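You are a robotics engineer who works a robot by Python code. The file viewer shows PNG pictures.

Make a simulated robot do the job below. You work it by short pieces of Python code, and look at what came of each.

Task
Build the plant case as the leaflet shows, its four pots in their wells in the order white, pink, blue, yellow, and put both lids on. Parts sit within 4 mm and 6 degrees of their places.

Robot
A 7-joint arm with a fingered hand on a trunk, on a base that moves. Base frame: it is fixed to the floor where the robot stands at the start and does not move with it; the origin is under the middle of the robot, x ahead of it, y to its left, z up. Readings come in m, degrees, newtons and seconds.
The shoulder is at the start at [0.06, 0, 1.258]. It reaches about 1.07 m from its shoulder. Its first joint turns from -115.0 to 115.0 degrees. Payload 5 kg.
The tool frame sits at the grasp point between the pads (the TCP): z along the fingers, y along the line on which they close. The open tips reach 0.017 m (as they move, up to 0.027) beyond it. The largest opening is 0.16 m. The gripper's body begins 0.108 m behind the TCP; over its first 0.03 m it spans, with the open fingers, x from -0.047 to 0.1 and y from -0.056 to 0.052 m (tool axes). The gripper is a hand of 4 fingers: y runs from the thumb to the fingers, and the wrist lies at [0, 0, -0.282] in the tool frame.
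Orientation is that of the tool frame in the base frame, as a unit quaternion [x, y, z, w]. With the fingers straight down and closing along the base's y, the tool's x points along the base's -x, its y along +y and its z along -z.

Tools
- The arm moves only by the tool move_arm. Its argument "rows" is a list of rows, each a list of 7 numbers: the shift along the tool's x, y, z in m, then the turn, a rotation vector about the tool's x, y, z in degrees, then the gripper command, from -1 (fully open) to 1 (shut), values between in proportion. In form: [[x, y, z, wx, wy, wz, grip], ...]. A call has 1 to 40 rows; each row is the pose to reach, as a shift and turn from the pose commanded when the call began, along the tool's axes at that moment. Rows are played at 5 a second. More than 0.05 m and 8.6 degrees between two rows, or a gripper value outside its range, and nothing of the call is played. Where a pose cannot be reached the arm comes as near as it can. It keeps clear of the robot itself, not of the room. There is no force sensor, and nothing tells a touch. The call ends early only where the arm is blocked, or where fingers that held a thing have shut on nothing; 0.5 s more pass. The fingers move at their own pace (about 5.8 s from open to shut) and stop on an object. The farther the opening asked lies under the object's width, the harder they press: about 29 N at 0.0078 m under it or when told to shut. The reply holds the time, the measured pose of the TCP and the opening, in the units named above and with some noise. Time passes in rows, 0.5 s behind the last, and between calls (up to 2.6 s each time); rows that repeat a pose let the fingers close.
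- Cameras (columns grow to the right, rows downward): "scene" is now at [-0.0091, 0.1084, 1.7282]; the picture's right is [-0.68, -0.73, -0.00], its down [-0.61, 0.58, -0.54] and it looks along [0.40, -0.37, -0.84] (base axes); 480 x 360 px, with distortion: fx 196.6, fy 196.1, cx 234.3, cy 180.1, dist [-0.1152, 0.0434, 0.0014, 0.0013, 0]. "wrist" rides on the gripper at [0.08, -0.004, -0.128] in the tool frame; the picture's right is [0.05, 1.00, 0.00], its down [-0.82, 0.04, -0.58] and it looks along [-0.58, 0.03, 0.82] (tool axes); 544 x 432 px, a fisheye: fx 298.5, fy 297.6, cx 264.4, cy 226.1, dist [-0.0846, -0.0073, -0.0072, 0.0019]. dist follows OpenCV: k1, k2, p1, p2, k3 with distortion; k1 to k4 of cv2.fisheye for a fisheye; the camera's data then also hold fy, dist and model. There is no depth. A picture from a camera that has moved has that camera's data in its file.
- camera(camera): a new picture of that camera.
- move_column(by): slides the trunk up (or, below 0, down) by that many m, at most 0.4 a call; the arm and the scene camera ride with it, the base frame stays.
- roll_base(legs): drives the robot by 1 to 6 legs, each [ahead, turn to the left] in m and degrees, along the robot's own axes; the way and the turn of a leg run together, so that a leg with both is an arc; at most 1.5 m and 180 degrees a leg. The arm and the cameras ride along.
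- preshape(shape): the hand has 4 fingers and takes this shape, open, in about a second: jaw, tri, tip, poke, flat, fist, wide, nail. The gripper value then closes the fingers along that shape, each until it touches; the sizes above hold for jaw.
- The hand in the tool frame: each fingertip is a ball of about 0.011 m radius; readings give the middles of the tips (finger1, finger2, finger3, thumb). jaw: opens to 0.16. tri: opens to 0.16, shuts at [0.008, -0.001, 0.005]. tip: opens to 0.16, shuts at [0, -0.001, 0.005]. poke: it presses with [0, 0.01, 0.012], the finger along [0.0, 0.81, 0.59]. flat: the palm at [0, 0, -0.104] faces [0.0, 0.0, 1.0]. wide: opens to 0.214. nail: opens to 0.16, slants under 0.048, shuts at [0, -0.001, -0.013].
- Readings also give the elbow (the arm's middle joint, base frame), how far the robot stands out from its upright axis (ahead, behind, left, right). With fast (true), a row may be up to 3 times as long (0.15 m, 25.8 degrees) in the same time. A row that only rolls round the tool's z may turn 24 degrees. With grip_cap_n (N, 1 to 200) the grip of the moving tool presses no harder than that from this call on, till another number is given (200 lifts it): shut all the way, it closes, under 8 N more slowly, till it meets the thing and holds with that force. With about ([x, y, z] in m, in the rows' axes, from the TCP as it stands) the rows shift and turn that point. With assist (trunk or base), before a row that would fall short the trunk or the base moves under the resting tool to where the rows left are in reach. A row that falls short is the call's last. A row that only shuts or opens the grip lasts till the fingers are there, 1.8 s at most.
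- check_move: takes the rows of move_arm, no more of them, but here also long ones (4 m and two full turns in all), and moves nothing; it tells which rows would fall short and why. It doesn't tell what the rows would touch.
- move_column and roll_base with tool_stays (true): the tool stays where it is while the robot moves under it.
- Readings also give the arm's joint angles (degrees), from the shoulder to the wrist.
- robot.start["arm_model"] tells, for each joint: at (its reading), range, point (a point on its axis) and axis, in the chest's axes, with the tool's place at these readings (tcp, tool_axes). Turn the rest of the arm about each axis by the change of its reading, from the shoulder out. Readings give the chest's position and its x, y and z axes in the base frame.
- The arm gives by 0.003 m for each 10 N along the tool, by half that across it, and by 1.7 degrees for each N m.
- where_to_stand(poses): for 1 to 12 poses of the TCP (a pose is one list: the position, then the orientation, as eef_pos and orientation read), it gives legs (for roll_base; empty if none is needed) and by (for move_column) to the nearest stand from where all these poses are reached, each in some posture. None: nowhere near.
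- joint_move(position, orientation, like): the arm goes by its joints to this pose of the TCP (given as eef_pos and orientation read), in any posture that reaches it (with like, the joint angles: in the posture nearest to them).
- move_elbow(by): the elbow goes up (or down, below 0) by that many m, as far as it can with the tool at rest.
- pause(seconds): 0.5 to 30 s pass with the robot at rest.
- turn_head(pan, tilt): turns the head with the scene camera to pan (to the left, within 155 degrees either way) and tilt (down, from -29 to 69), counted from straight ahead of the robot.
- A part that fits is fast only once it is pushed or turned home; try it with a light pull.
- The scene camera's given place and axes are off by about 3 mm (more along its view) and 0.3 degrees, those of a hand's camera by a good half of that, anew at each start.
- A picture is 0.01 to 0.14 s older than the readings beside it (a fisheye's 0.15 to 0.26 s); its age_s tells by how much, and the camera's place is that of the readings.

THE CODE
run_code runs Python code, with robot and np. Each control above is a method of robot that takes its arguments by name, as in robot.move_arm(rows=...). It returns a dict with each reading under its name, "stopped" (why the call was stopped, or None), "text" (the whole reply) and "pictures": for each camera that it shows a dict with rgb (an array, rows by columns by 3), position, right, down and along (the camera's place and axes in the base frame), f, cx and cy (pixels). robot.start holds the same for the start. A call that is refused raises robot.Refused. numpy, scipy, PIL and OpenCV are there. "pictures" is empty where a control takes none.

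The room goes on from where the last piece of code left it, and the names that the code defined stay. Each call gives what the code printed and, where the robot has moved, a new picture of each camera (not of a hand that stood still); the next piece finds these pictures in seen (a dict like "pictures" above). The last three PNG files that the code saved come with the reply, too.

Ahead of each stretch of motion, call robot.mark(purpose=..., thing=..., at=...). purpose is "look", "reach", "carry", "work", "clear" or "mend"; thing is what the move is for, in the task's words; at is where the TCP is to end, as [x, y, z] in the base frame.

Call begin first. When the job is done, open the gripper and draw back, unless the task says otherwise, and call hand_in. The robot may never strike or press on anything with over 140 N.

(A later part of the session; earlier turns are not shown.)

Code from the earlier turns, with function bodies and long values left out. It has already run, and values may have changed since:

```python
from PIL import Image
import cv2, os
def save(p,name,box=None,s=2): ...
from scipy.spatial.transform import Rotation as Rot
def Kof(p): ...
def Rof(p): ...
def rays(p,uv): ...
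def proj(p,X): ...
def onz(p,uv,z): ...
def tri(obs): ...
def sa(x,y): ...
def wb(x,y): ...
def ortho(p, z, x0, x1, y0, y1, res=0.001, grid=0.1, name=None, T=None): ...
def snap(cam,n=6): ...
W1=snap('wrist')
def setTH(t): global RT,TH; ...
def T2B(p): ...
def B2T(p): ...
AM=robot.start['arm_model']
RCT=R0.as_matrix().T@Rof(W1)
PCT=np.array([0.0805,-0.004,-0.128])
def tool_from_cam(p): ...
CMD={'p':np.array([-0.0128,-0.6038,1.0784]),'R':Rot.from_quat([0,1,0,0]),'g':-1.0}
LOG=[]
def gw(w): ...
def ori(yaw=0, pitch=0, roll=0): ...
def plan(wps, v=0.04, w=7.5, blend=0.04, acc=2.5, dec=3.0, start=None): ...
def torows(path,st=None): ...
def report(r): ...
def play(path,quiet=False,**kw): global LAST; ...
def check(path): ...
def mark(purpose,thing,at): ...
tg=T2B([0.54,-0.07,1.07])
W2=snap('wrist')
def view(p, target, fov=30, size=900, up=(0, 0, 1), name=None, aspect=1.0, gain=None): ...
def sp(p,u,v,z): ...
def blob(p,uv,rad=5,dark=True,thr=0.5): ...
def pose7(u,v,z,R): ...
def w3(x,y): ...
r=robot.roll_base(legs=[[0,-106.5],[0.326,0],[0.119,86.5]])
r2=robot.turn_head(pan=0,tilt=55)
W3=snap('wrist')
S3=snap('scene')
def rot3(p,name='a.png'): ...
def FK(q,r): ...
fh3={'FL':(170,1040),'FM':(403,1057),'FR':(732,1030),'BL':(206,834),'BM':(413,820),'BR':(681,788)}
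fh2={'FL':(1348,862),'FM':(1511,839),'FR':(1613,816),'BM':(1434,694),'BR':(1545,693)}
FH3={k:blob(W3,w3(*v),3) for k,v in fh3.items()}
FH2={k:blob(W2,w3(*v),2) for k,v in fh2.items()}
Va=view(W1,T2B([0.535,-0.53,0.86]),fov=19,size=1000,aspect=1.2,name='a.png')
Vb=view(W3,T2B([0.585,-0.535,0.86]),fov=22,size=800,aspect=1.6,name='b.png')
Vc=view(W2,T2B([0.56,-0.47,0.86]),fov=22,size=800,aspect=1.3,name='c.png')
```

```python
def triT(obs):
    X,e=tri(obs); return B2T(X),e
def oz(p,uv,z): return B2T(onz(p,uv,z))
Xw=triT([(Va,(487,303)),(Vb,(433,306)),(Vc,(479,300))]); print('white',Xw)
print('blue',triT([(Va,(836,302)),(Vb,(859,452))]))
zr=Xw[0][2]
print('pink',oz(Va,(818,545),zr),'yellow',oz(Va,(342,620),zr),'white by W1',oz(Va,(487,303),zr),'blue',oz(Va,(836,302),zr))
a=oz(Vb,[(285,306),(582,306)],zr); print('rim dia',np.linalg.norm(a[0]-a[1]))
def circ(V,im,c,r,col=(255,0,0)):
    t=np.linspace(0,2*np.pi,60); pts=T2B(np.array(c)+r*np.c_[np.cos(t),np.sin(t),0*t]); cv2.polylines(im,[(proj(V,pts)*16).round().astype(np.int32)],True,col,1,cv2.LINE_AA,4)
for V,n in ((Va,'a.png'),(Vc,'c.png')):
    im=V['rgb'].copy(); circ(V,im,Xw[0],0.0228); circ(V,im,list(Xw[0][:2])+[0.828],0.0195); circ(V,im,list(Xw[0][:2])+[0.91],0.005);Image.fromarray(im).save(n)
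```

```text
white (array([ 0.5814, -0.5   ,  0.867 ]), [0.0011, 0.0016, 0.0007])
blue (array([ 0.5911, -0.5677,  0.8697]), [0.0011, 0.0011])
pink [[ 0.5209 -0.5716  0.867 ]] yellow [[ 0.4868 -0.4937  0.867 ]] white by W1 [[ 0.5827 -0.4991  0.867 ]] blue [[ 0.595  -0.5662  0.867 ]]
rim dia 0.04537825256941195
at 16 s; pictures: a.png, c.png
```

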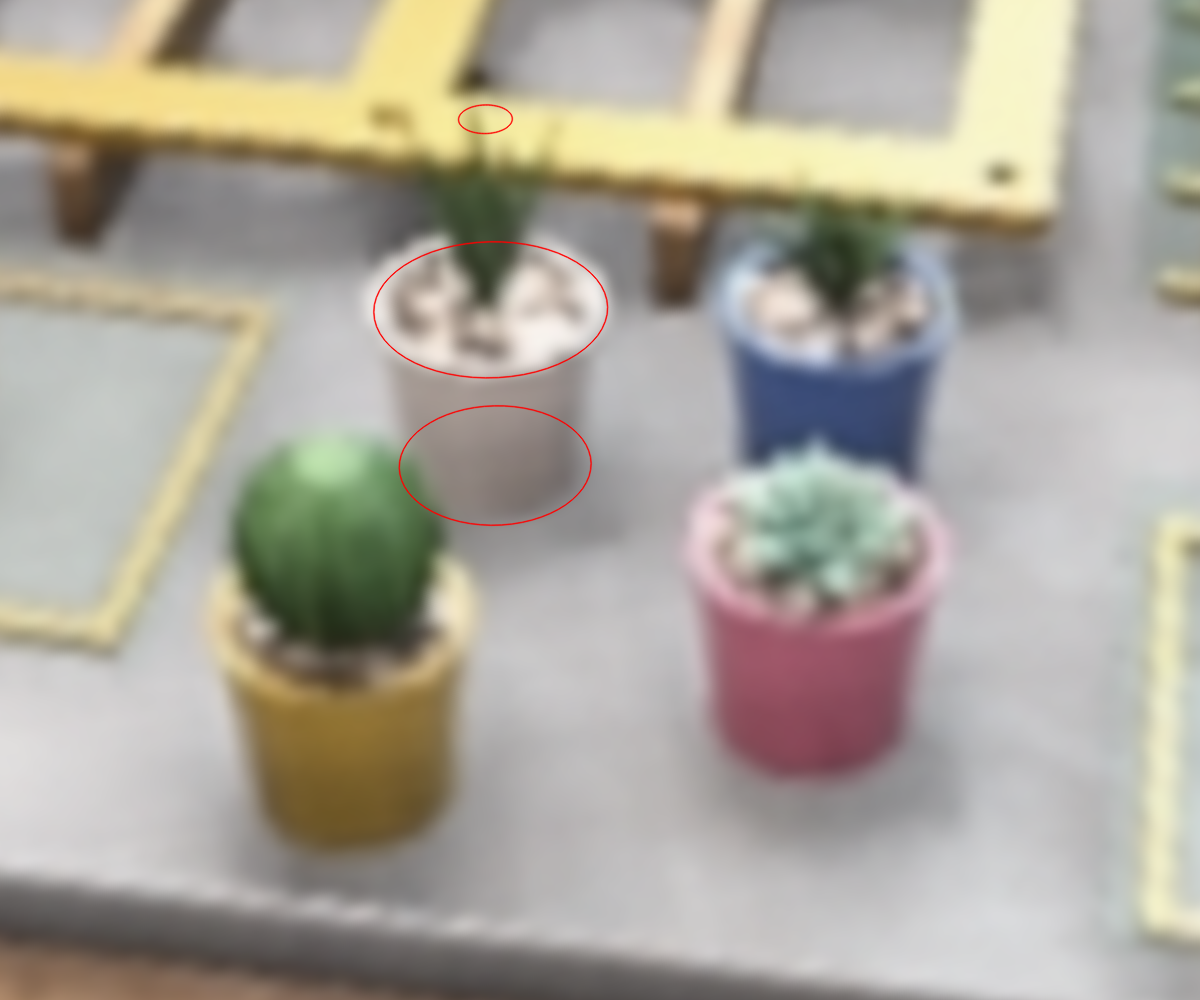

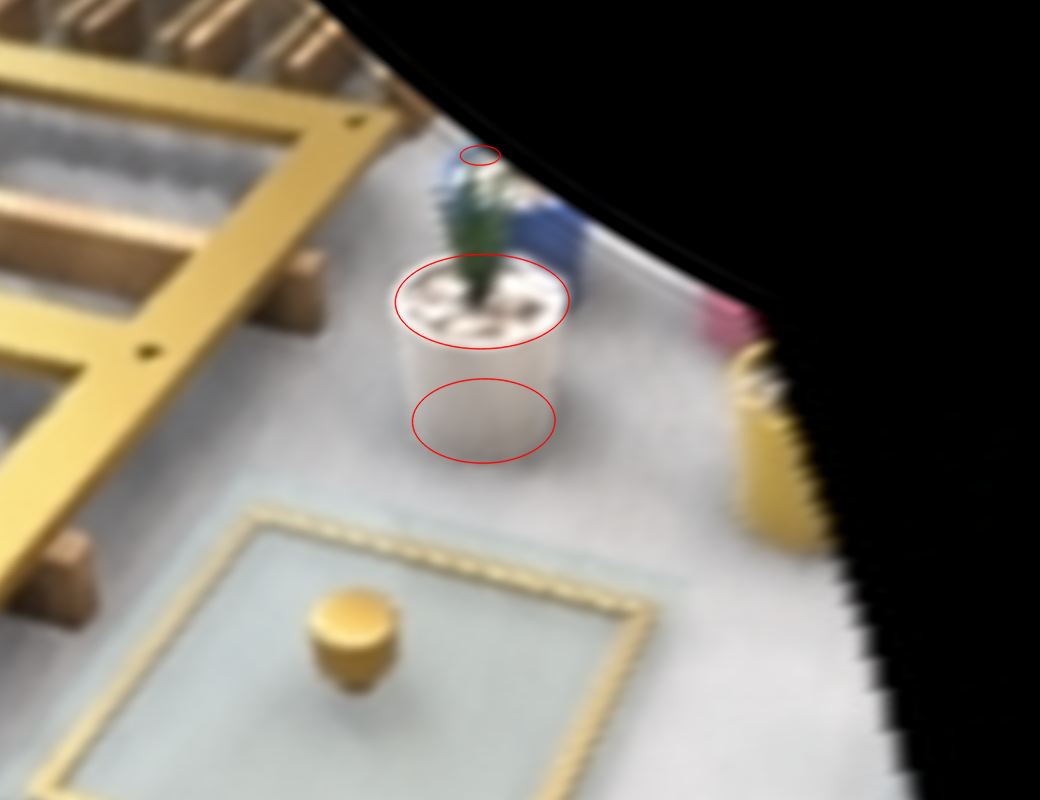

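```python
mark('reach','white pot',T2B([0.581,-0.5,0.863]))
r=robot.preshape(shape='tip'); print(r['text'])
W4=snap('wrist'); print(tool_from_cam(W4)[0],tool_from_cam(W4)[1].as_quat())
```

```text
t: 16.5
eef_pos: [0.3654, -0.7895, 1.0673]
orientation: [0.315, 0.933, -0.056, 0.165]
finger_gap: 0.1599
shape: tip
fingertips: [[0.0295, 0.1246, -0.0144], [0.0005, 0.0898, 0.0058], [-0.0303, 0.1239, -0.0137], [0.0005, -0.0933, 0.0039]]
joint angles: [-34.3, 54.4, -85.3, 129.7, 66.1, 69.3, 172.5]
elbow: [0.3513, -0.3692, 1.4835]
trunk travel left (down, up): [-0.868, 0.122]
robot x, y, heading: [-0.019, -0.4073, -17.6]
stands out: [0.562, 0.302, 0.345, 0.357]
chest position: [-0.0196, -0.4042, 1.2581]
chest axes: [[0.9528, -0.3035, -0.0001], [0.3035, 0.9528, -0.0001], [0.0001, 0.0, 1.0]]
head pan, tilt: [0.0, 54.9]
[ 0.3635 -0.7897  1.0662] [ 0.3171  0.9322 -0.0574  0.1648]
at 17 s; pictures: scene, wrist
```

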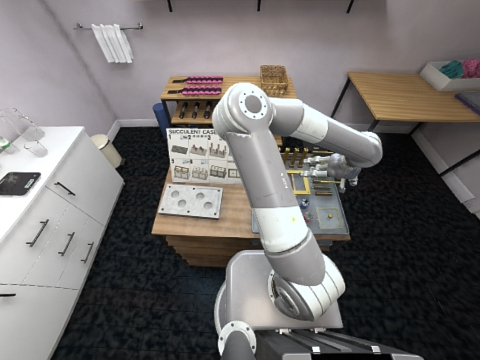

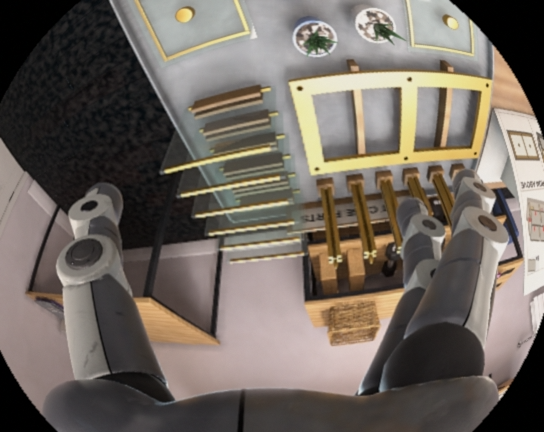

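```python
Rz=Rot.from_euler('z',-17.67,degrees=True)
pa=Rz.apply(tg)+[-0.0195,-0.405,0]; Ra=Rz*ori(0,20)
print(pa,r['eef_pos'],FK(r['joint angles'],r)[0],tool_from_cam(W4)[0],Ra.as_quat())
CMD['p']=np.mean([r['eef_pos'],FK(r['joint angles'],r)[0],tool_from_cam(W4)[0]],0); CMD['R']=Ra
POT={'white':[0.581,-0.500],'pink':[0.519,-0.572],'blue':[0.592,-0.568],'yellow':[0.485,-0.494]}
p0=B2T(CMD['p']); p1=np.array([0.581,-0.5,0.945])
path=plan([(T2B(p0+(p1-p0)*[.45,.45,.3]),ori(100,5),gw(0.11)),(T2B(p1),ori(232),gw(0.064))],w=8.3)
print(len(path),check(path))
```

```text
[ 0.3672 -0.7884  1.07  ] [0.3654, -0.7895, 1.0673] [ 0.365  -0.7885  1.0659] [ 0.3635 -0.7897  1.0662] [ 0.3155  0.9329 -0.0556  0.1645]
32 would fall short: row 23, 24, 25, 26, 27, 28, 29, 30, 31, 32 (row 23: the arm would meet the robot's body; short by 0.003 m and 168.0 degrees; another posture of the arm reaches the last pose; with assist the robot looks for a place from which the rows are in reach)
fingertips at the last pose, as now bent (base frame): [[0.47, -0.755, 0.959], [0.426, -0.742, 0.939], [0.419, -0.787, 0.959], [0.328, -0.588, 0.941]]
at 17 s; pictures: scene, wrist
```

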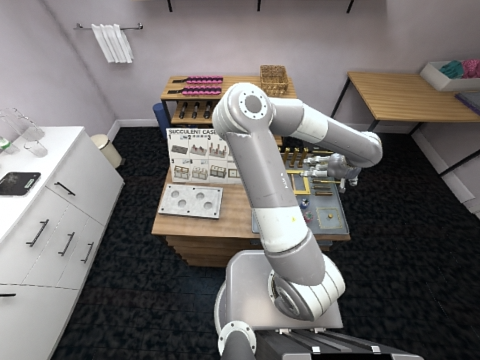

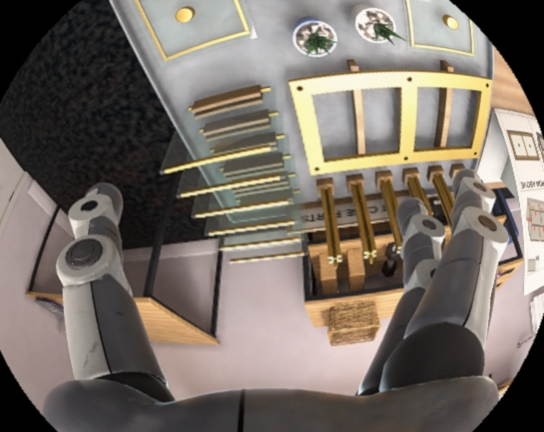

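```python
def torows(path,st=None):
    st=st or CMD; Ri=st['R'].inv(); rows=[]; prev=np.zeros(3)
    for p,R,g in path:
        w=(Ri*R).as_rotvec(degrees=True); n=np.linalg.norm(w)
        if n>1:
            w2=w*(n-360)/n
            if np.linalg.norm(w2-prev)<np.linalg.norm(w-prev): w=w2
        prev=w; rows.append([float(a) for a in np.r_[Ri.apply(p-st['p']),w,g]])
    return rows
OBS=[]
def look(n=4,show=True):
    W=snap('wrist',n); r=LAST
    W['cmd']=(CMD['p'].copy(),CMD['R']); W['r']=r; OBS.append(W)
    a,Ra=FK(r['joint angles'],r); b,Rb=tool_from_cam(W); Re=Rot.from_quat(r['orientation'])
    if show:
        f=lambda p,R: '%s %s'%(np.round(B2T(p-CMD['p'])*1000,1),np.round(B2T((R*CMD['R'].inv()).as_rotvec(degrees=True)),2))
        print('#%d minus cmd: eef'%(len(OBS)-1),f(np.array(r['eef_pos']),Re),'FK',f(a,Ra),'cam',f(b,Rb)); print('   tips',r['fingertips'])
    return W
def go(wps,**kw):
    pk={k:kw.pop(k) for k in list(kw) if k in('v','w','blend','acc','dec')}
    path=plan(wps,**pk); c=check(path)
    if not c.startswith('every row'): raise RuntimeError(c)
    return play(path,**kw)
mark('reach','white pot',T2B([0.581,-0.5,0.863]))
go([(T2B([0.597,-0.56,1.045]),ori(115,3),gw(0.11)),(T2B([0.581,-0.5,1.0]),ori(240),gw(0.066)),(T2B(p1),ori(245),gw(0.064),0.025)],w=8.0,blend=0.02)
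W=look(); print(LAST['elbow'])
ortho(W,0.868,0.44,0.68,-0.64,-0.40,0.00025,grid=0.02,name='a.png',T=T2B);
```

```text
t 24.4 stopped None | eef T [ 0.5798 -0.5003  0.9468] gap 0.0638 | q [1.6, 31.4, -18.0, 126.8, 14.9, 28.7, -17.7]
#0 minus cmd: eef [-1.2 -0.3  1.8] [-0.08  0.08 -0.02] FK [-0.9  0.7  0.5] [-0.14  0.12 -0.01] cam [-2.8 -1.8  3.4] [-0.09  0.22 -0.07]
   tips [[0.0295, 0.1246, -0.0144], [-0.0001, 0.0438, 0.0053], [-0.0303, 0.1239, -0.0137], [0.0004, -0.0458, 0.0048]]
[0.2535, -0.5102, 1.571]
at 24 s; pictures: scene, wrist, a.png
```

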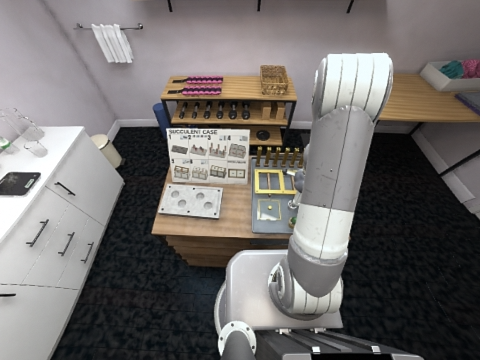

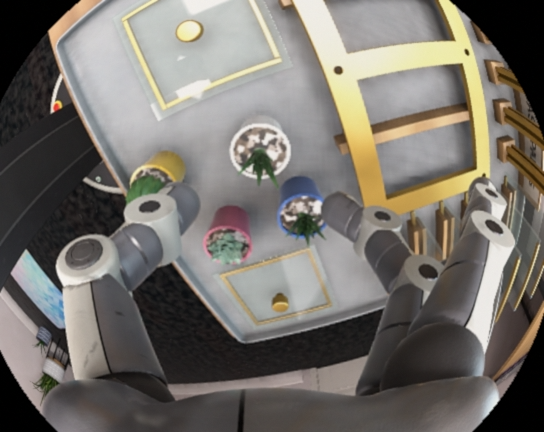

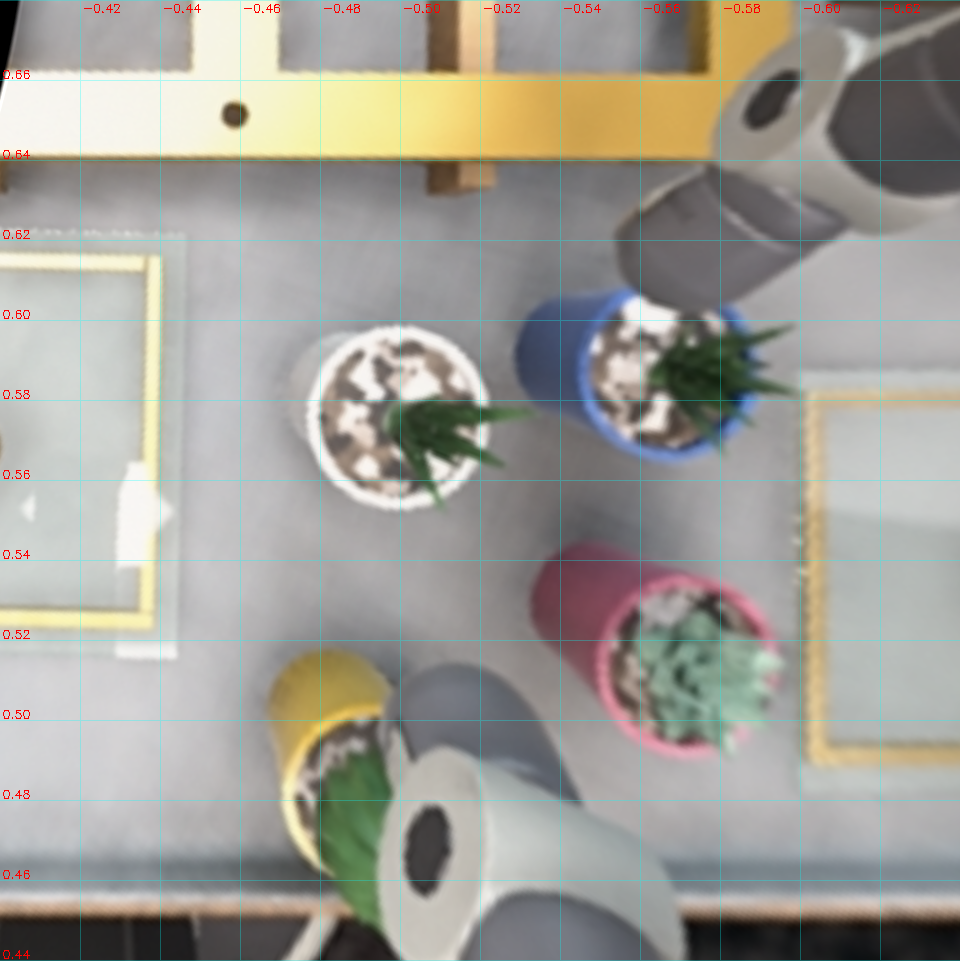

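```python
def toolcam(W,pct=None,rct=None):
    q=dict(W); R=RCT if rct is None else rct
    q['position']=np.array(PCT if pct is None else pct); q['right'],q['down'],q['along']=R[:,0],R[:,1],R[:,2]; return q
def ball(V,im,c,r,col=(255,0,0)):
    d=np.array(c)-V['position']; D=np.linalg.norm(d); d/=D; a=np.cross(d,[0,0,1.]); a/=np.linalg.norm(a); b=np.cross(d,a); t=np.linspace(0,2*np.pi,80)
    pts=V['position']+d*np.sqrt(1-(r/D)**2)+(r/D)*(np.cos(t)[:,None]*a+np.sin(t)[:,None]*b)
    cv2.polylines(im,[(proj(V,pts)*16).round().astype(np.int32)],True,col,1,cv2.LINE_AA,4)
ims=[]
for Wx,tips in ((W,[[0,0.0438,0.0055],[0,-0.0455,0.0045]]),(W2,[[0.03,0.0905,0.006],[0,-0.093,0.004]])):
    row=[]
    for c in tips:
        V=view(toolcam(Wx),c,fov=16,size=560,up=(0,0,-1),gain=0.7); im=V['rgb'].copy(); ball(V,im,c,0.011); ball(V,im,c,0.013,(0,255,0)); row.append(im)
    ims.append(np.hstack(row))
Image.fromarray(np.vstack(ims)).save('a.png')
save(W,'b.png',None,3)
```

```text
at 24 s; pictures: a.png, b.png
```

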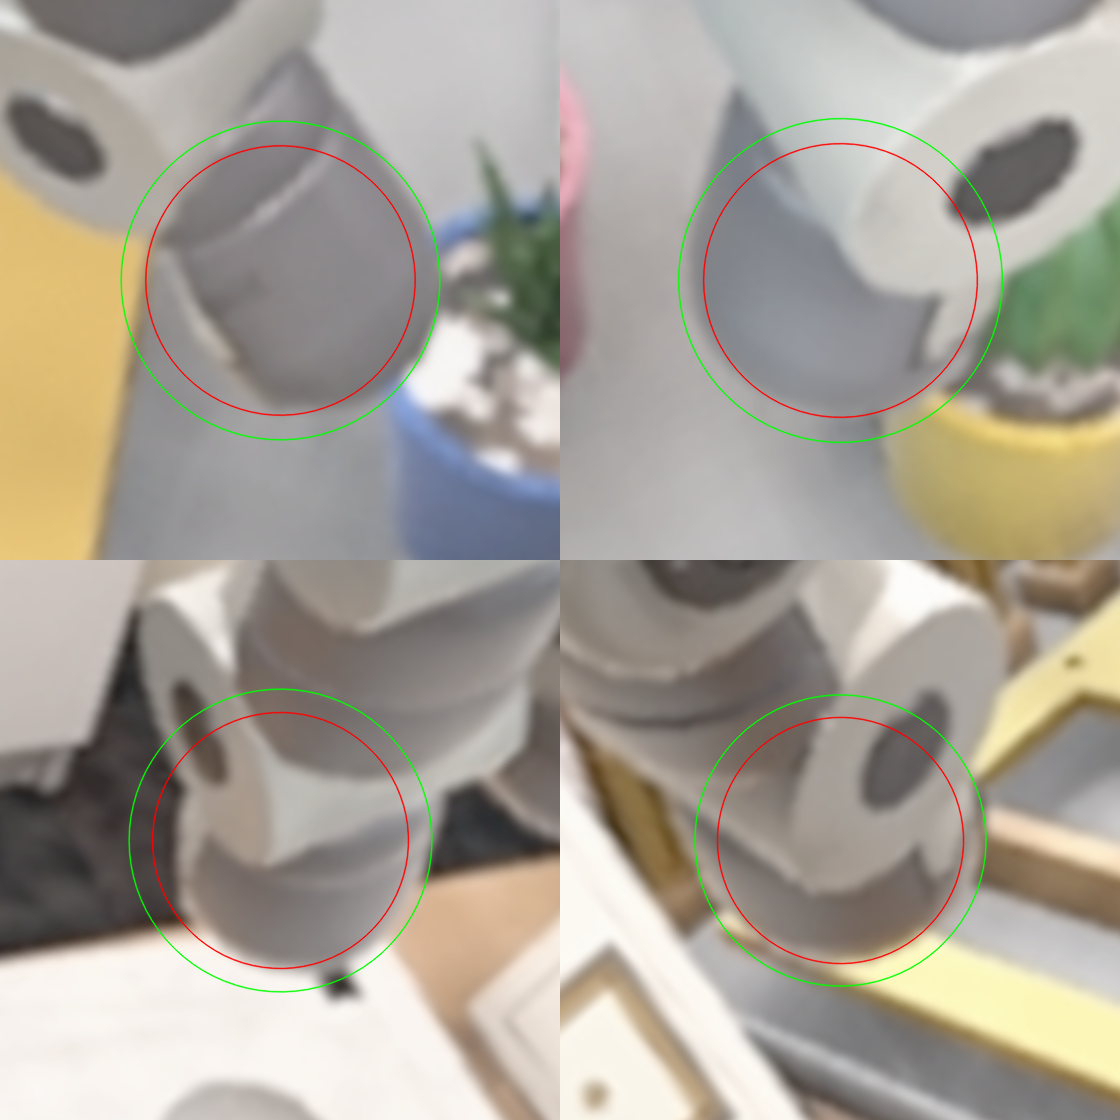

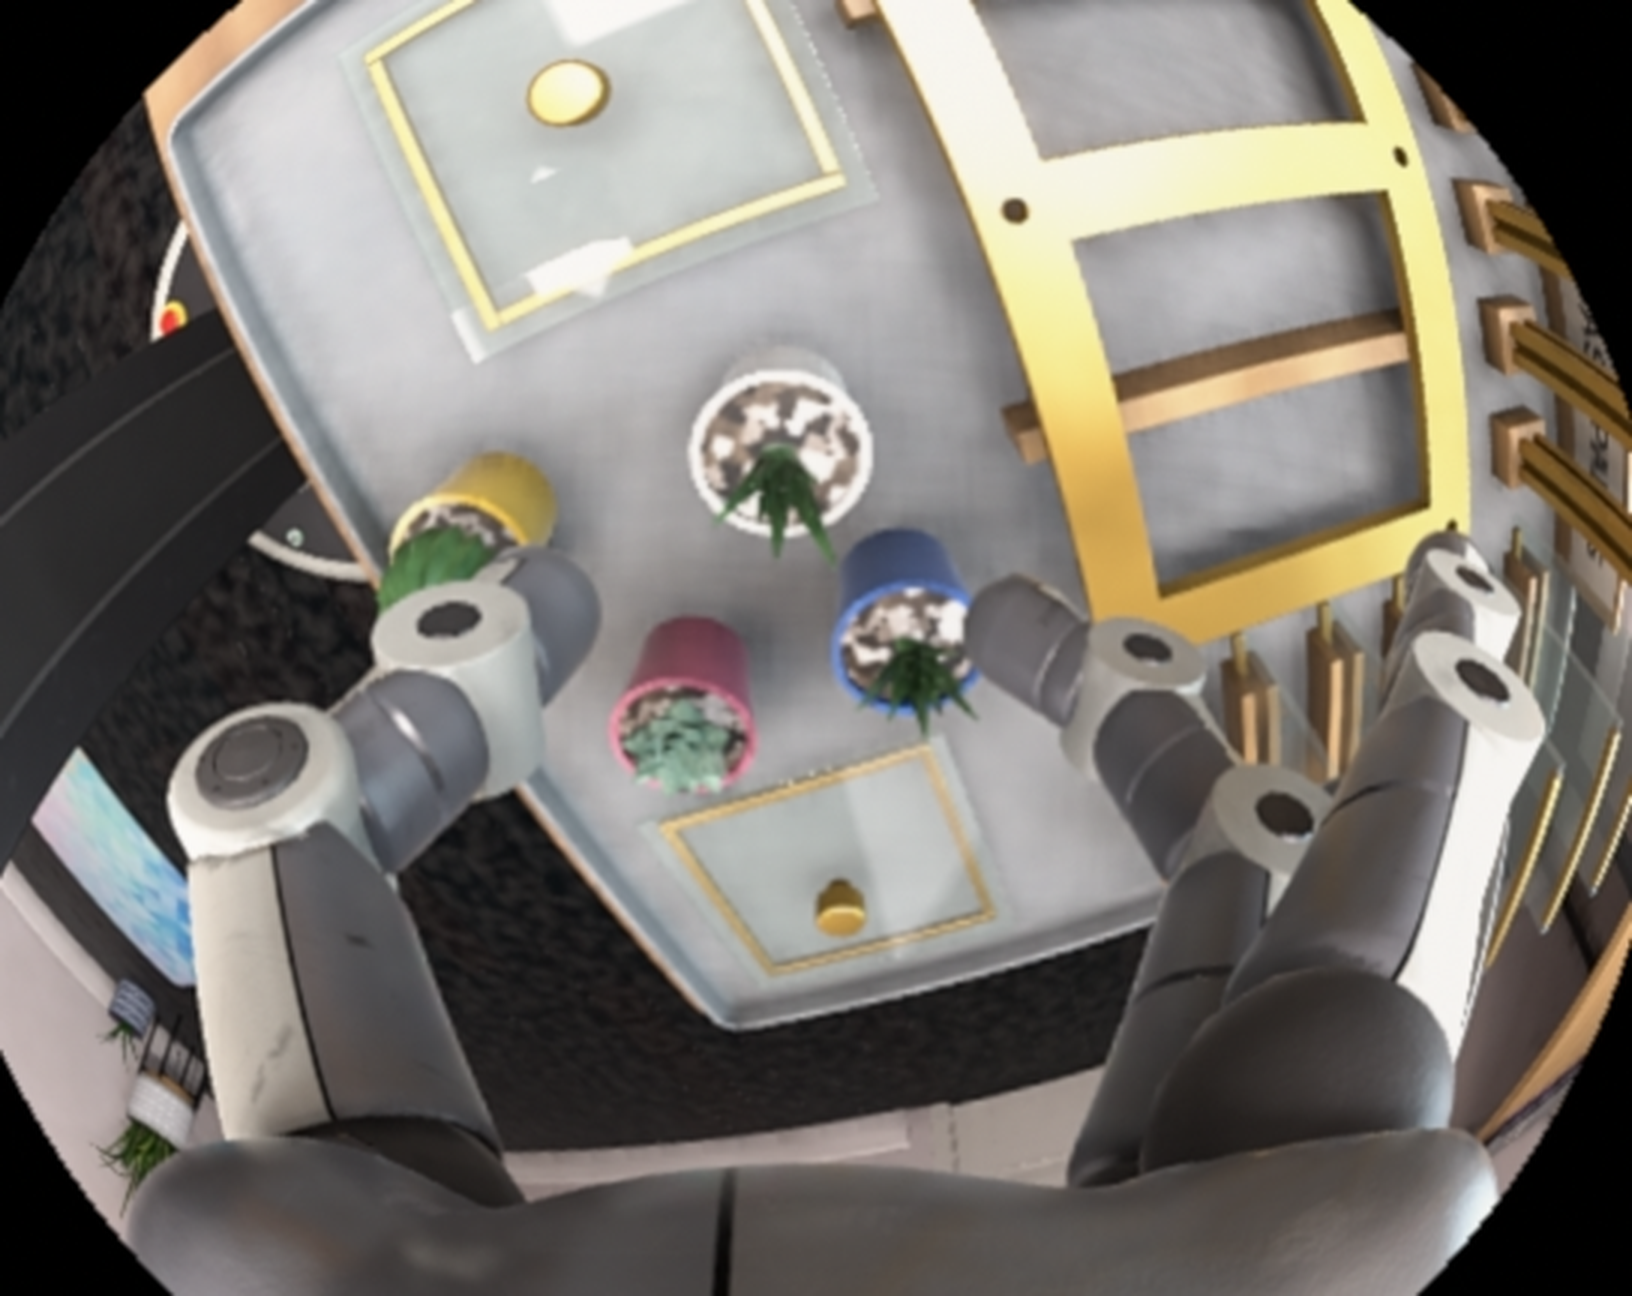

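```python
from scipy.optimize import least_squares
MOUNT=np.zeros(6)
def camat(W,p,R,m=None):
    m=MOUNT if m is None else m
    q=dict(W); Rm=R.as_matrix(); Rc=Rm@Rot.from_rotvec(m[3:]).as_matrix()@RCT
    q['position']=p+Rm@(PCT+m[:3]); q['right'],q['down'],q['along']=Rc[:,0],Rc[:,1],Rc[:,2]; return q
def cc(W): return camat(W,*W['cmd'])
def tc(W): return camat(W,np.zeros(3),Rot.identity())
GR={'FL':(-.5,1),'FM':(-.5,0),'FR':(-.5,-1),'BL':(.5,1),'BM':(.5,0),'BR':(.5,-1)}
VIEWS={}; MEAS=[]
def addview(n,W,pose=None,s=(0.0006,0.08)): VIEWS[n]=(W,pose or W['cmd'],s)
def meanpose(W,r):
    a,Ra=FK(r['joint angles'],r); b,Rb=tool_from_cam(W); Re=Rot.from_quat(r['orientation'])
    return np.mean([a,b,r['eef_pos']],0),Rot.concatenate([Ra,Rb,Re]).mean()
addview('W1',W1,meanpose(W1,robot.start),(0.0015,0.15)); addview('W2',W2,meanpose(W2,LOG[0]),(0.0015,0.15)); addview('W3',W3,meanpose(W3,r2),(0.001,0.12)); addview(0,OBS[0])
LM={}; BODY={'f':np.array([0.725,-0.462,0.857,0.0]),'b':np.array([0.601,0.0145,0.85,np.radians(-3.1)])}; PITCH=0.135
def lm(n,LM_=None,B=None,pitch=None):
    B=B or BODY; pitch=pitch or PITCH
    if n[1]==':' and n[0] in B:
        b=B[n[0]]; a,c=np.array(GR[n[2:]])*pitch; return np.array([b[0]+a*np.cos(b[3])-c*np.sin(b[3]),b[1]+a*np.sin(b[3])+c*np.cos(b[3]),b[2]])
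    return (LM_ or LM)[n]
def meas(vn,n,uv,s=0.3,init=None):
    global MEAS
    MEAS=[m for m in MEAS if not(m[0]==vn and m[1]==n)]+[(vn,n,np.array(uv,float).ravel(),s)]
    if init is not None and n not in LM: LM[n]=np.array(init,float)
def src(V,uv): return proj(V['src'],V['position']+rays(V,uv))[0]
CAMS={}
def BA(verbose=True):
    global MOUNT,PITCH
    vn=list(VIEWS); ln=list(LM); bn=list(BODY)
    x0=np.r_[MOUNT,PITCH,np.concatenate([BODY[k] for k in bn]),np.zeros(6*len(vn)),np.concatenate([LM[k] for k in ln]) if ln else []]
    o1=7+4*len(bn); o2=o1+6*len(vn)
    def un(x):
        B={k:x[7+4*i:11+4*i] for i,k in enumerate(bn)}; L={k:x[o2+3*i:o2+3*i+3] for i,k in enumerate(ln)}; C={}
        for i,k in enumerate(vn):
            W,(p,R),s=VIEWS[k]; d=x[o1+6*i:o1+6*i+6]; C[k]=camat(W,p+T2B(d[:3]),Rot.from_rotvec(T2B(d[3:]))*R,x[:6])
        return B,L,C
    byv={k:[m for m in MEAS if m[0]==k] for k in vn}
    def res(x):
        B,L,C=un(x); out=[x[:3]/0.0015,x[3:6]/np.radians(0.2)]
        for i,k in enumerate(vn):
            s=VIEWS[k][2]; d=x[o1+6*i:o1+6*i+6]; out+=[d[:3]/s[0],d[3:]/np.radians(s[1])]
            ms=byv[k]
            if ms: out.append(((proj(C[k],T2B([lm(m[1],L,B,x[6]) for m in ms]))-[m[2] for m in ms])/np.array([m[3] for m in ms])[:,None]).ravel())
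        return np.concatenate(out)
    sol=least_squares(res,x0,x_scale=0.001,loss='soft_l1',f_scale=2.0,max_nfev=15); x=sol.x; B,L,C=un(x)
    MOUNT=x[:6].copy(); PITCH=x[6]; BODY.update(B); LM.update(L); CAMS.update(C)
    sd=np.sqrt(np.diag(np.linalg.pinv(sol.jac.T@sol.jac)))
    print('mount mm',MOUNT[:3]*1000,'+-',sd[:3]*1000,'deg',np.degrees(MOUNT[3:]),'pitch %.4f+-%.4f'%(PITCH,sd[6]))
    for i,k in enumerate(bn): print(k,BODY[k][:3],'yaw %.2f'%np.degrees(BODY[k][3]),'+-',sd[7+4*i:10+4*i]*1000)
    if verbose:
        for i,k in enumerate(ln): print(k,LM[k],'+-',np.round(sd[o2+3*i:o2+3*i+3]*1000,1))
    for i,k in enumerate(vn):
        d=x[o1+6*i:o1+6*i+6]; e=[(m[1],round(float(np.linalg.norm(proj(C[k],T2B(lm(m[1])))[0]-m[2])),1)) for m in byv[k]]
        if verbose or i>=len(vn)-2: print(' view',k,np.round(d[:3]*1000,1),np.round(np.degrees(d[3:]),2),len(e),[a for a in e if a[1]>0.5])
for k,v in FH3.items(): meas('W3','f:'+k,v)
for k in ('FL','FM','BM'): meas('W2','f:'+k,FH2[k])
meas('W2','f:FR',src(Vc,(353,121)),0.5); meas('W2','f:BR',w3(1545,693),0.6)
meas('W1','f:FR',src(Va,(1001,173)),0.4); meas('W1','f:FM',src(Va,(385,117)),0.5); meas('W1','f:FL',blob(W1,proj(W1,T2B(lm('f:FL')))[0],2),0.6)
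def s3(x,y): return ((x+.5)/3-.5,(y+.5)/3-.5)
meas(0,'f:FM',blob(W,s3(1015,210),7)); meas(0,'f:BM',blob(W,s3(1401,156),4))
meas('W1','white',src(Va,(487,303)),0.5,[0.58,-0.5,0.868]); meas('W3','white',src(Vb,(433,306)),0.5); meas('W2','white',src(Vc,(479,300)),0.5); meas(0,'white',sp(W,0.5757,-0.4997,0.868),0.5)
meas('W1','blue',src(Va,(836,302)),0.5,[0.59,-0.568,0.868]); meas('W3','blue',src(Vb,(859,452)),0.5); meas(0,'blue',sp(W,0.5867,-0.5677,0.868),0.7)
meas('W1','pink',src(Va,(818,545)),0.5,[0.52,-0.57,0.868]); meas(0,'pink',sp(W,0.5135,-0.5717,0.868),0.5)
meas('W1','yellow',src(Va,(342,620)),0.7,[0.485,-0.494,0.868]); meas(0,'yellow',sp(W,0.4812,-0.493,0.868),1.0)
meas('W3','knobL',w3(274,1225),0.6,[0.57,-0.387,0.852]); meas('W2','knobL',src(Vc,(355,618)),0.5); meas(0,'knobL',s3(566,93),0.5)
meas('W3','knobR',w3(1081,1249),0.6,[0.527,-0.689,0.852]); meas('W1','knobR',wb(335,675),0.8); meas(0,'knobR',s3(841,919),0.6)
for k in ('FL','FM','FR','BM','BR'): meas('W2','b:'+k,blob(W2,proj(W2,T2B(lm('b:'+k)))[0],8))
BA()
print('white by this view in cmd frame',oz(cc(W),sp(W,0.5757,-0.4997,0.868),LM['white'][2]))
```

```text
mount mm [ 1.481   1.6881 -0.0447] +- [0.8572 0.8346 1.4573] deg [-0.0704 -0.0444  0.0062] pitch 0.1352+-0.0005
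f [ 0.7261 -0.4577  0.8569] yaw -0.12 +- [1.0212 0.816  1.9617]
b [0.6004 0.0177 0.8489] yaw -3.10 +- [1.5247 1.7402 2.5036]
white [ 0.5814 -0.4971  0.8659] +- [0.8 0.7 2. ]
blue [ 0.5927 -0.5645  0.8666] +- [0.9 0.8 2. ]
pink [ 0.5196 -0.5691  0.8654] +- [0.9 0.9 2. ]
yellow [ 0.4869 -0.4909  0.8647] +- [1.2 1.  2.2]
knobL [ 0.5695 -0.3854  0.8519] +- [0.8 0.9 2. ]
knobR [ 0.5289 -0.6872  0.8491] +- [1.  1.2 2.2]
 view W1 [-1.1 -0.  -0.2] [ 0.1   0.04 -0.03] 8 [('f:FL', 4.8), ('knobR', 0.6)]
 view W2 [-0.4 -0.8 -0.1] [-0.06  0.05 -0.07] 12 []
 view W3 [ 0.3  0.4 -0.3] [-0.   -0.06 -0.07] 10 []
 view 0 [ 0.1 -0.   0.2] [-0.01  0.    0.05] 8 []
white by this view in cmd frame [[ 0.5813 -0.497   0.8659]]
at 24 s; pictures: none, as the robot has not moved
```

```python
MEAS=[m for m in MEAS if not(m[0]=='W1' and m[1]=='f:FL')]; BA(False)
C2=CAMS['W2']
WELL0={'white':(0.631,0.1055),'pink':(0.5788,0.058),'blue':(0.6237,-0.0293),'yellow':(0.571,-0.076)}
def inbase(p):
    b=BODY['b']; return Rot.from_euler('z',-b[3]).apply(np.array(p)-b[:3])
def frombase(p):
    b=BODY['b']; return Rot.from_euler('z',b[3]).apply(np.array(p,float))+b[:3]
for k,v in WELL0.items(): print(k,inbase(oz(C2,sp(W2,*v,0.85),BODY['b'][2])[0]))
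V=view(C2,T2B([0.58,-0.06,0.85]),fov=30,size=1100,aspect=1.2,gain=2.0); im=V['rgb'].copy()
for k in ('blue','yellow'):
    c=oz(C2,sp(W2,*WELL0[k],0.85),BODY['b'][2])[0]
    circ(V,im,c,0.0215); circ(V,im,c-[0,0,0.012],0.0215,(0,255,0))
def line(V,im,pts,col=(255,0,0),closed=False,T=True):
    pts=np.array(pts,float); 
    if closed: pts=np.r_[pts,pts[:1]]
    d=np.concatenate([np.linspace(pts[i],pts[i+1],12) for i in range(len(pts)-1)])
    cv2.polylines(im,[(proj(V,T2B(d) if T else d)*16).round().astype(np.int32)],False,col,1,cv2.LINE_AA,4)
for dz in (0,-0.02): line(V,im,frombase([[-0.0865,0.1,dz],[-0.0865,-0.154,dz]]),(0,255,255))
Image.fromarray(im).save('a.png')
```

```text
mount mm [ 1.3126  1.7706 -0.1041] +- [0.8479 0.8344 1.4589] deg [-0.0363 -0.008   0.0079] pitch 0.1353+-0.0005
f [ 0.7261 -0.4578  0.8567] yaw -0.14 +- [1.0169 0.8099 1.9565]
b [0.6005 0.0179 0.8486] yaw -3.11 +- [1.5239 1.7269 2.5071]
 view W3 [ 0.2  0.3 -0.2] [ 0.01 -0.07 -0.07] 10 []
 view 0 [ 0.1 -0.   0.2] [-0.01  0.    0.04] 8 []
white [ 0.0249  0.0927 -0.    ]
pink [-0.0247  0.0422 -0.    ]
blue [ 0.0249 -0.0427 -0.    ]
yellow [-0.0253 -0.0924 -0.    ]
at 24 s; pictures: a.png
```

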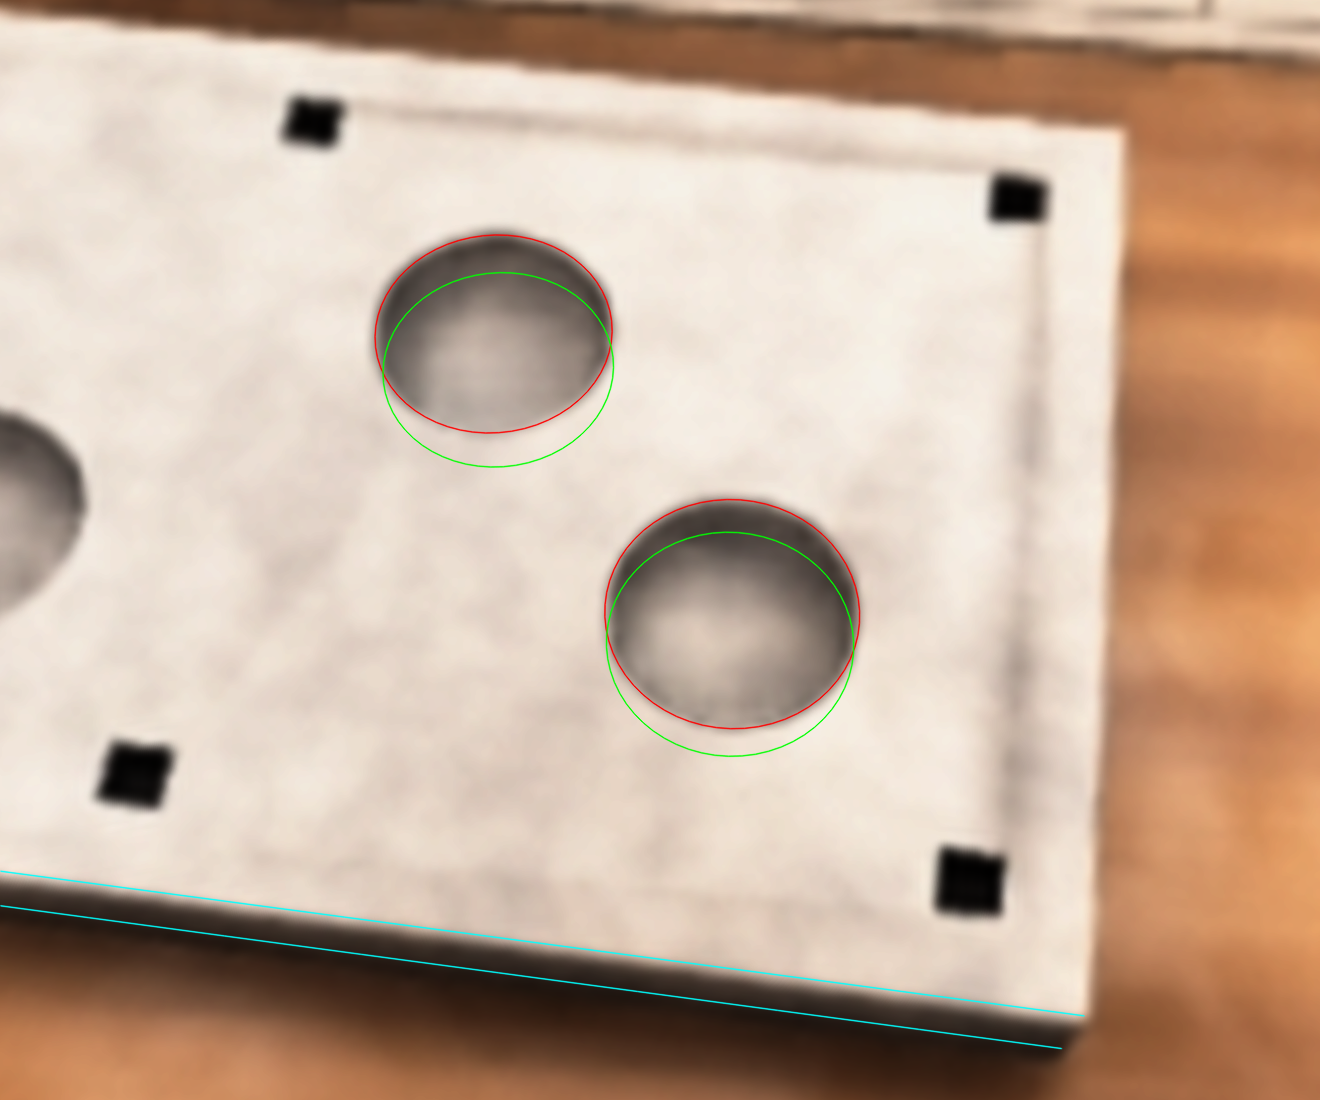

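```python
def tcp_for(c,R,off=(0,-0.001,0.005)): return T2B(c)-R.apply(off)
R=ori(245); c=LM['white'].copy(); c[2]=0.856
pg=tcp_for(c,R)
path=plan([(pg+[0,0,0.04],R,None),(pg,R,None)],v=0.018,blend=0.01)
path.append((pg,R,gw(0.034)))
mark('reach','white pot',pg)
play(path,grip_cap_n=12)
W=look(); save(W,'a.png',(120,90,420,340),4)
```

```text
t 27.4 stopped None | eef T [ 0.5826 -0.4983  0.8622] gap 0.0395 | q [8.3, 43.3, -9.9, 123.9, 22.7, 17.0, -19.0]
#1 minus cmd: eef [ 0.4 -0.7  1.2] [-0.16  0.01 -0.02] FK [ 1.5  0.1 -0.7] [-0.17 -0.01 -0.  ] cam [ 1.2 -1.   1.3] [-0.2   0.12 -0.03]
   tips [[0.03, 0.1079, -0.0017], [-0.0003, 0.0291, 0.0064], [-0.0306, 0.11, -0.0035], [0.0, -0.0312, 0.004]]
at 27 s; pictures: scene, wrist, a.png
```

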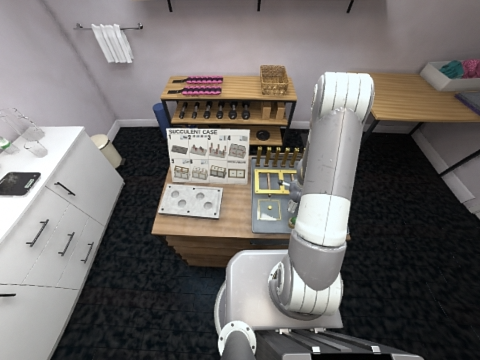

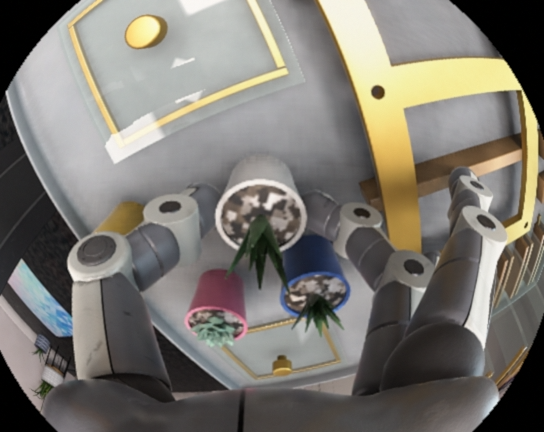

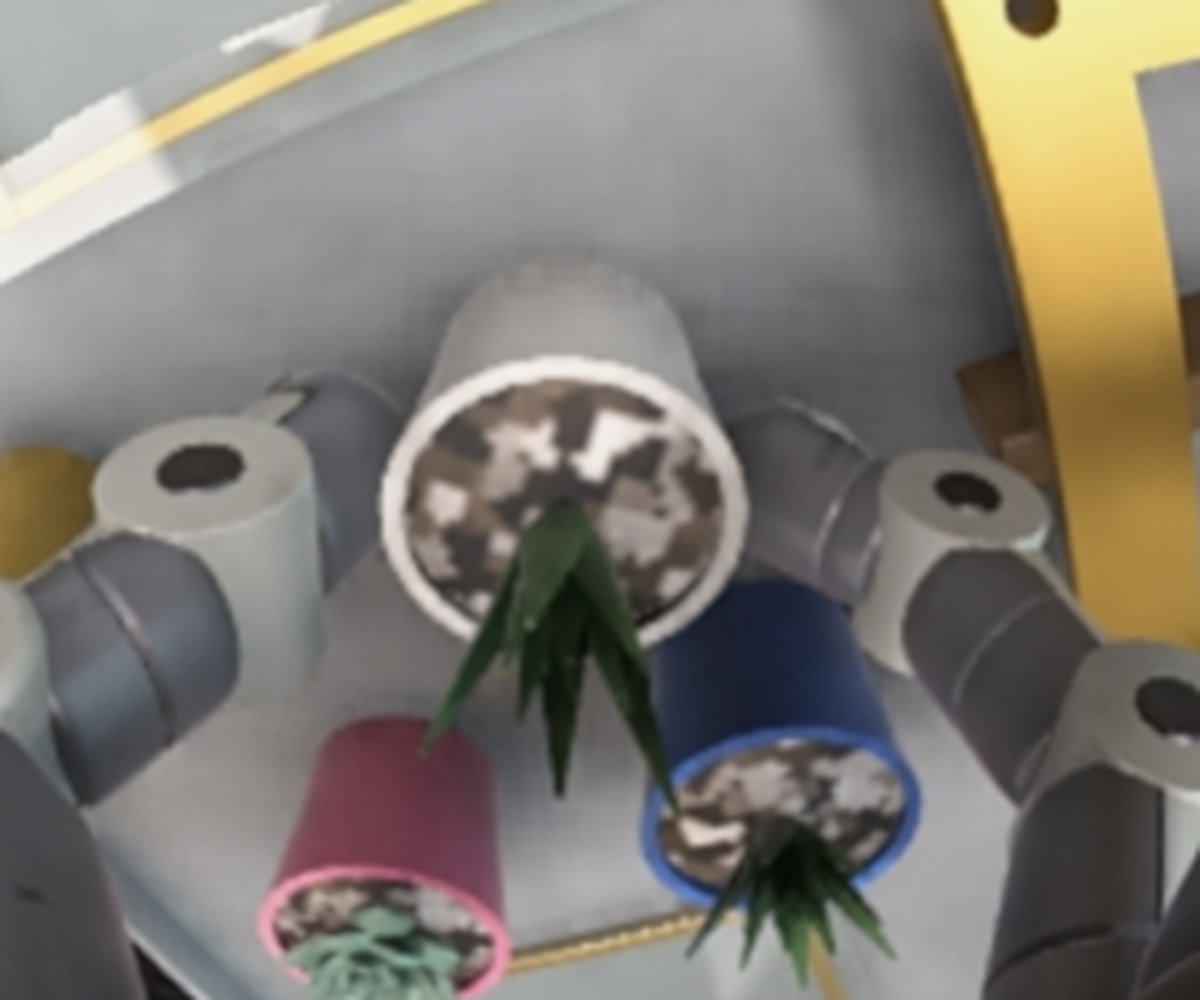

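```python
C=cc(W)
for k,rad in (('FM',10),('BR',3)):
    uv=proj(C,T2B(lm('f:'+k)))[0]; b=blob(W,uv,rad); print(k,uv,b,(oz(C,b,BODY['f'][2])[0]-lm('f:'+k))*1000)
    meas(1,'f:'+k,b)
addview(1,W)
meas(1,'knobL',(145.3,31.8),0.8)
V=view(C,T2B(LM['white']),fov=50,size=1000,aspect=1.2); im=V['rgb'].copy()
for k in ('white','pink','blue'):
    circ(V,im,LM[k],0.0225); circ(V,im,LM[k]-[0,0,0.04],0.018,(0,255,0))
Image.fromarray(im).save('a.png')
```

```text
FM [378.7834  91.2759] [377.5837  91.8082] [-0.7017 -0.1182 -0.    ]
BR [525.2089 224.0052] [525.6819 224.7653] [ 1.3301 -1.4146 -0.    ]
at 27 s; pictures: a.png
```

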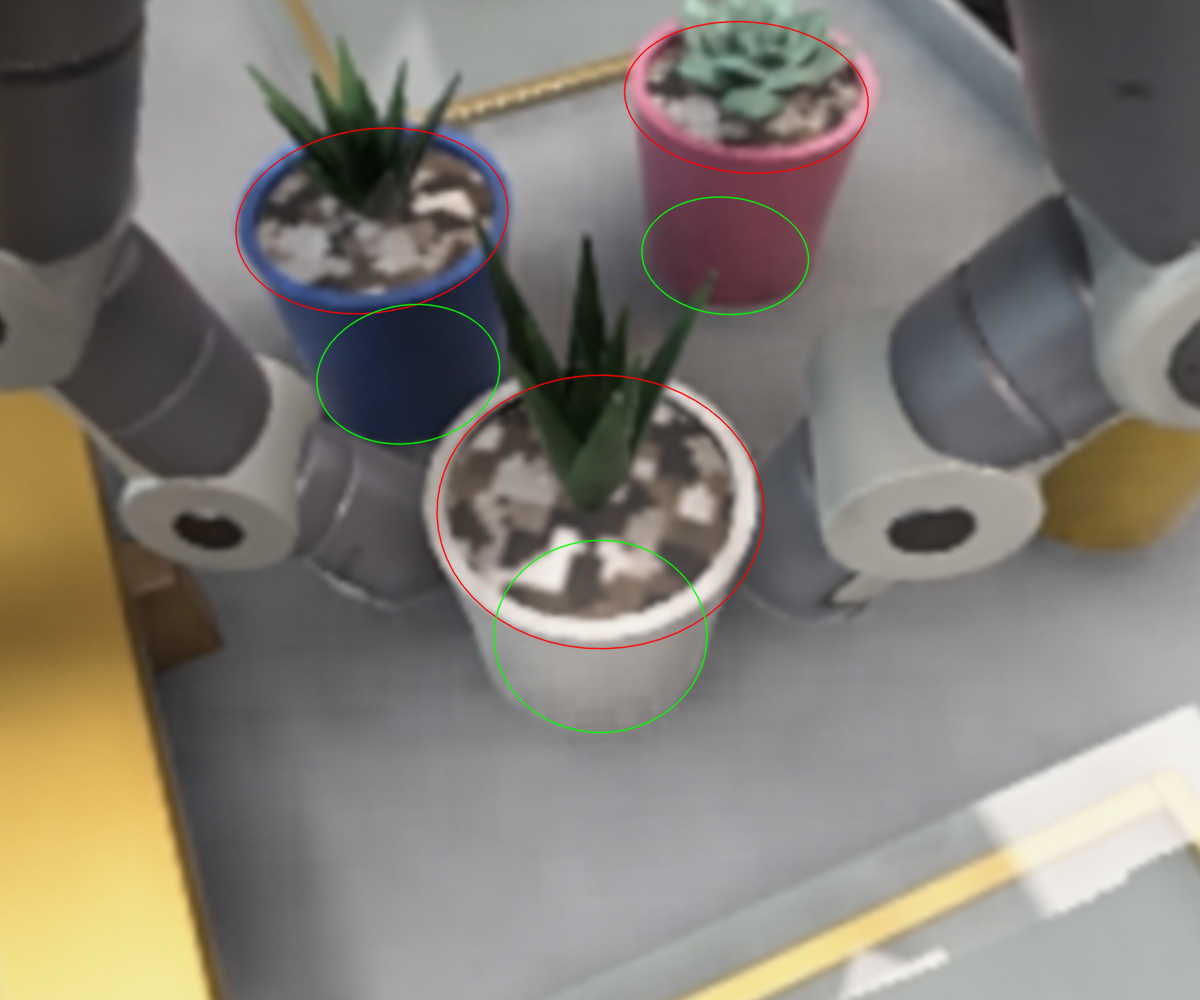

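```python
meas(1,'blue',src(V,(375,213)),0.7); meas(1,'pink',src(V,(753,87)),0.7)
WELL={'white':(0.025,0.0925,0),'pink':(-0.025,0.0425,0),'blue':(0.025,-0.0425,0),'yellow':(-0.025,-0.0925,0)}
def carry_pot(k,yaw,h=0.02):
    R=ori(yaw); c=frombase(WELL[k])+[0,0,0.029+h]; pe=tcp_for(c,R); p0=CMD['p'].copy()
    mark('carry',k+' pot',pe-[0,0,h+0.012])
    go([(np.r_[p0[:2],0.985],None,None,0.025),(np.r_[pe[:2],0.985],R,None,0.042),(pe,R,None,0.022)],blend=0.04)
    return look()
W=carry_pot('white',190); save(W,'a.png',None,3)
```

```text
t 32.7 stopped None | eef T [0.63   0.1078 0.9002] gap 0.0395 | q [-63.6, 64.4, -31.2, 72.8, 19.6, 61.2, 90.3]
#2 minus cmd: eef [-0.6 -0.1 -2.4] [-0.05 -0.25  0.06] FK [ 0.9  1.6 -3.9] [ 0.04 -0.14  0.24] cam [-0.8  0.5 -1.5] [ 0.05 -0.07  0.13]
   tips [[0.03, 0.094, 0.0042], [-0.0003, 0.0291, 0.0064], [-0.0302, 0.0966, 0.0035], [0.0, -0.0312, 0.004]]
at 33 s; pictures: scene, wrist, a.png
```

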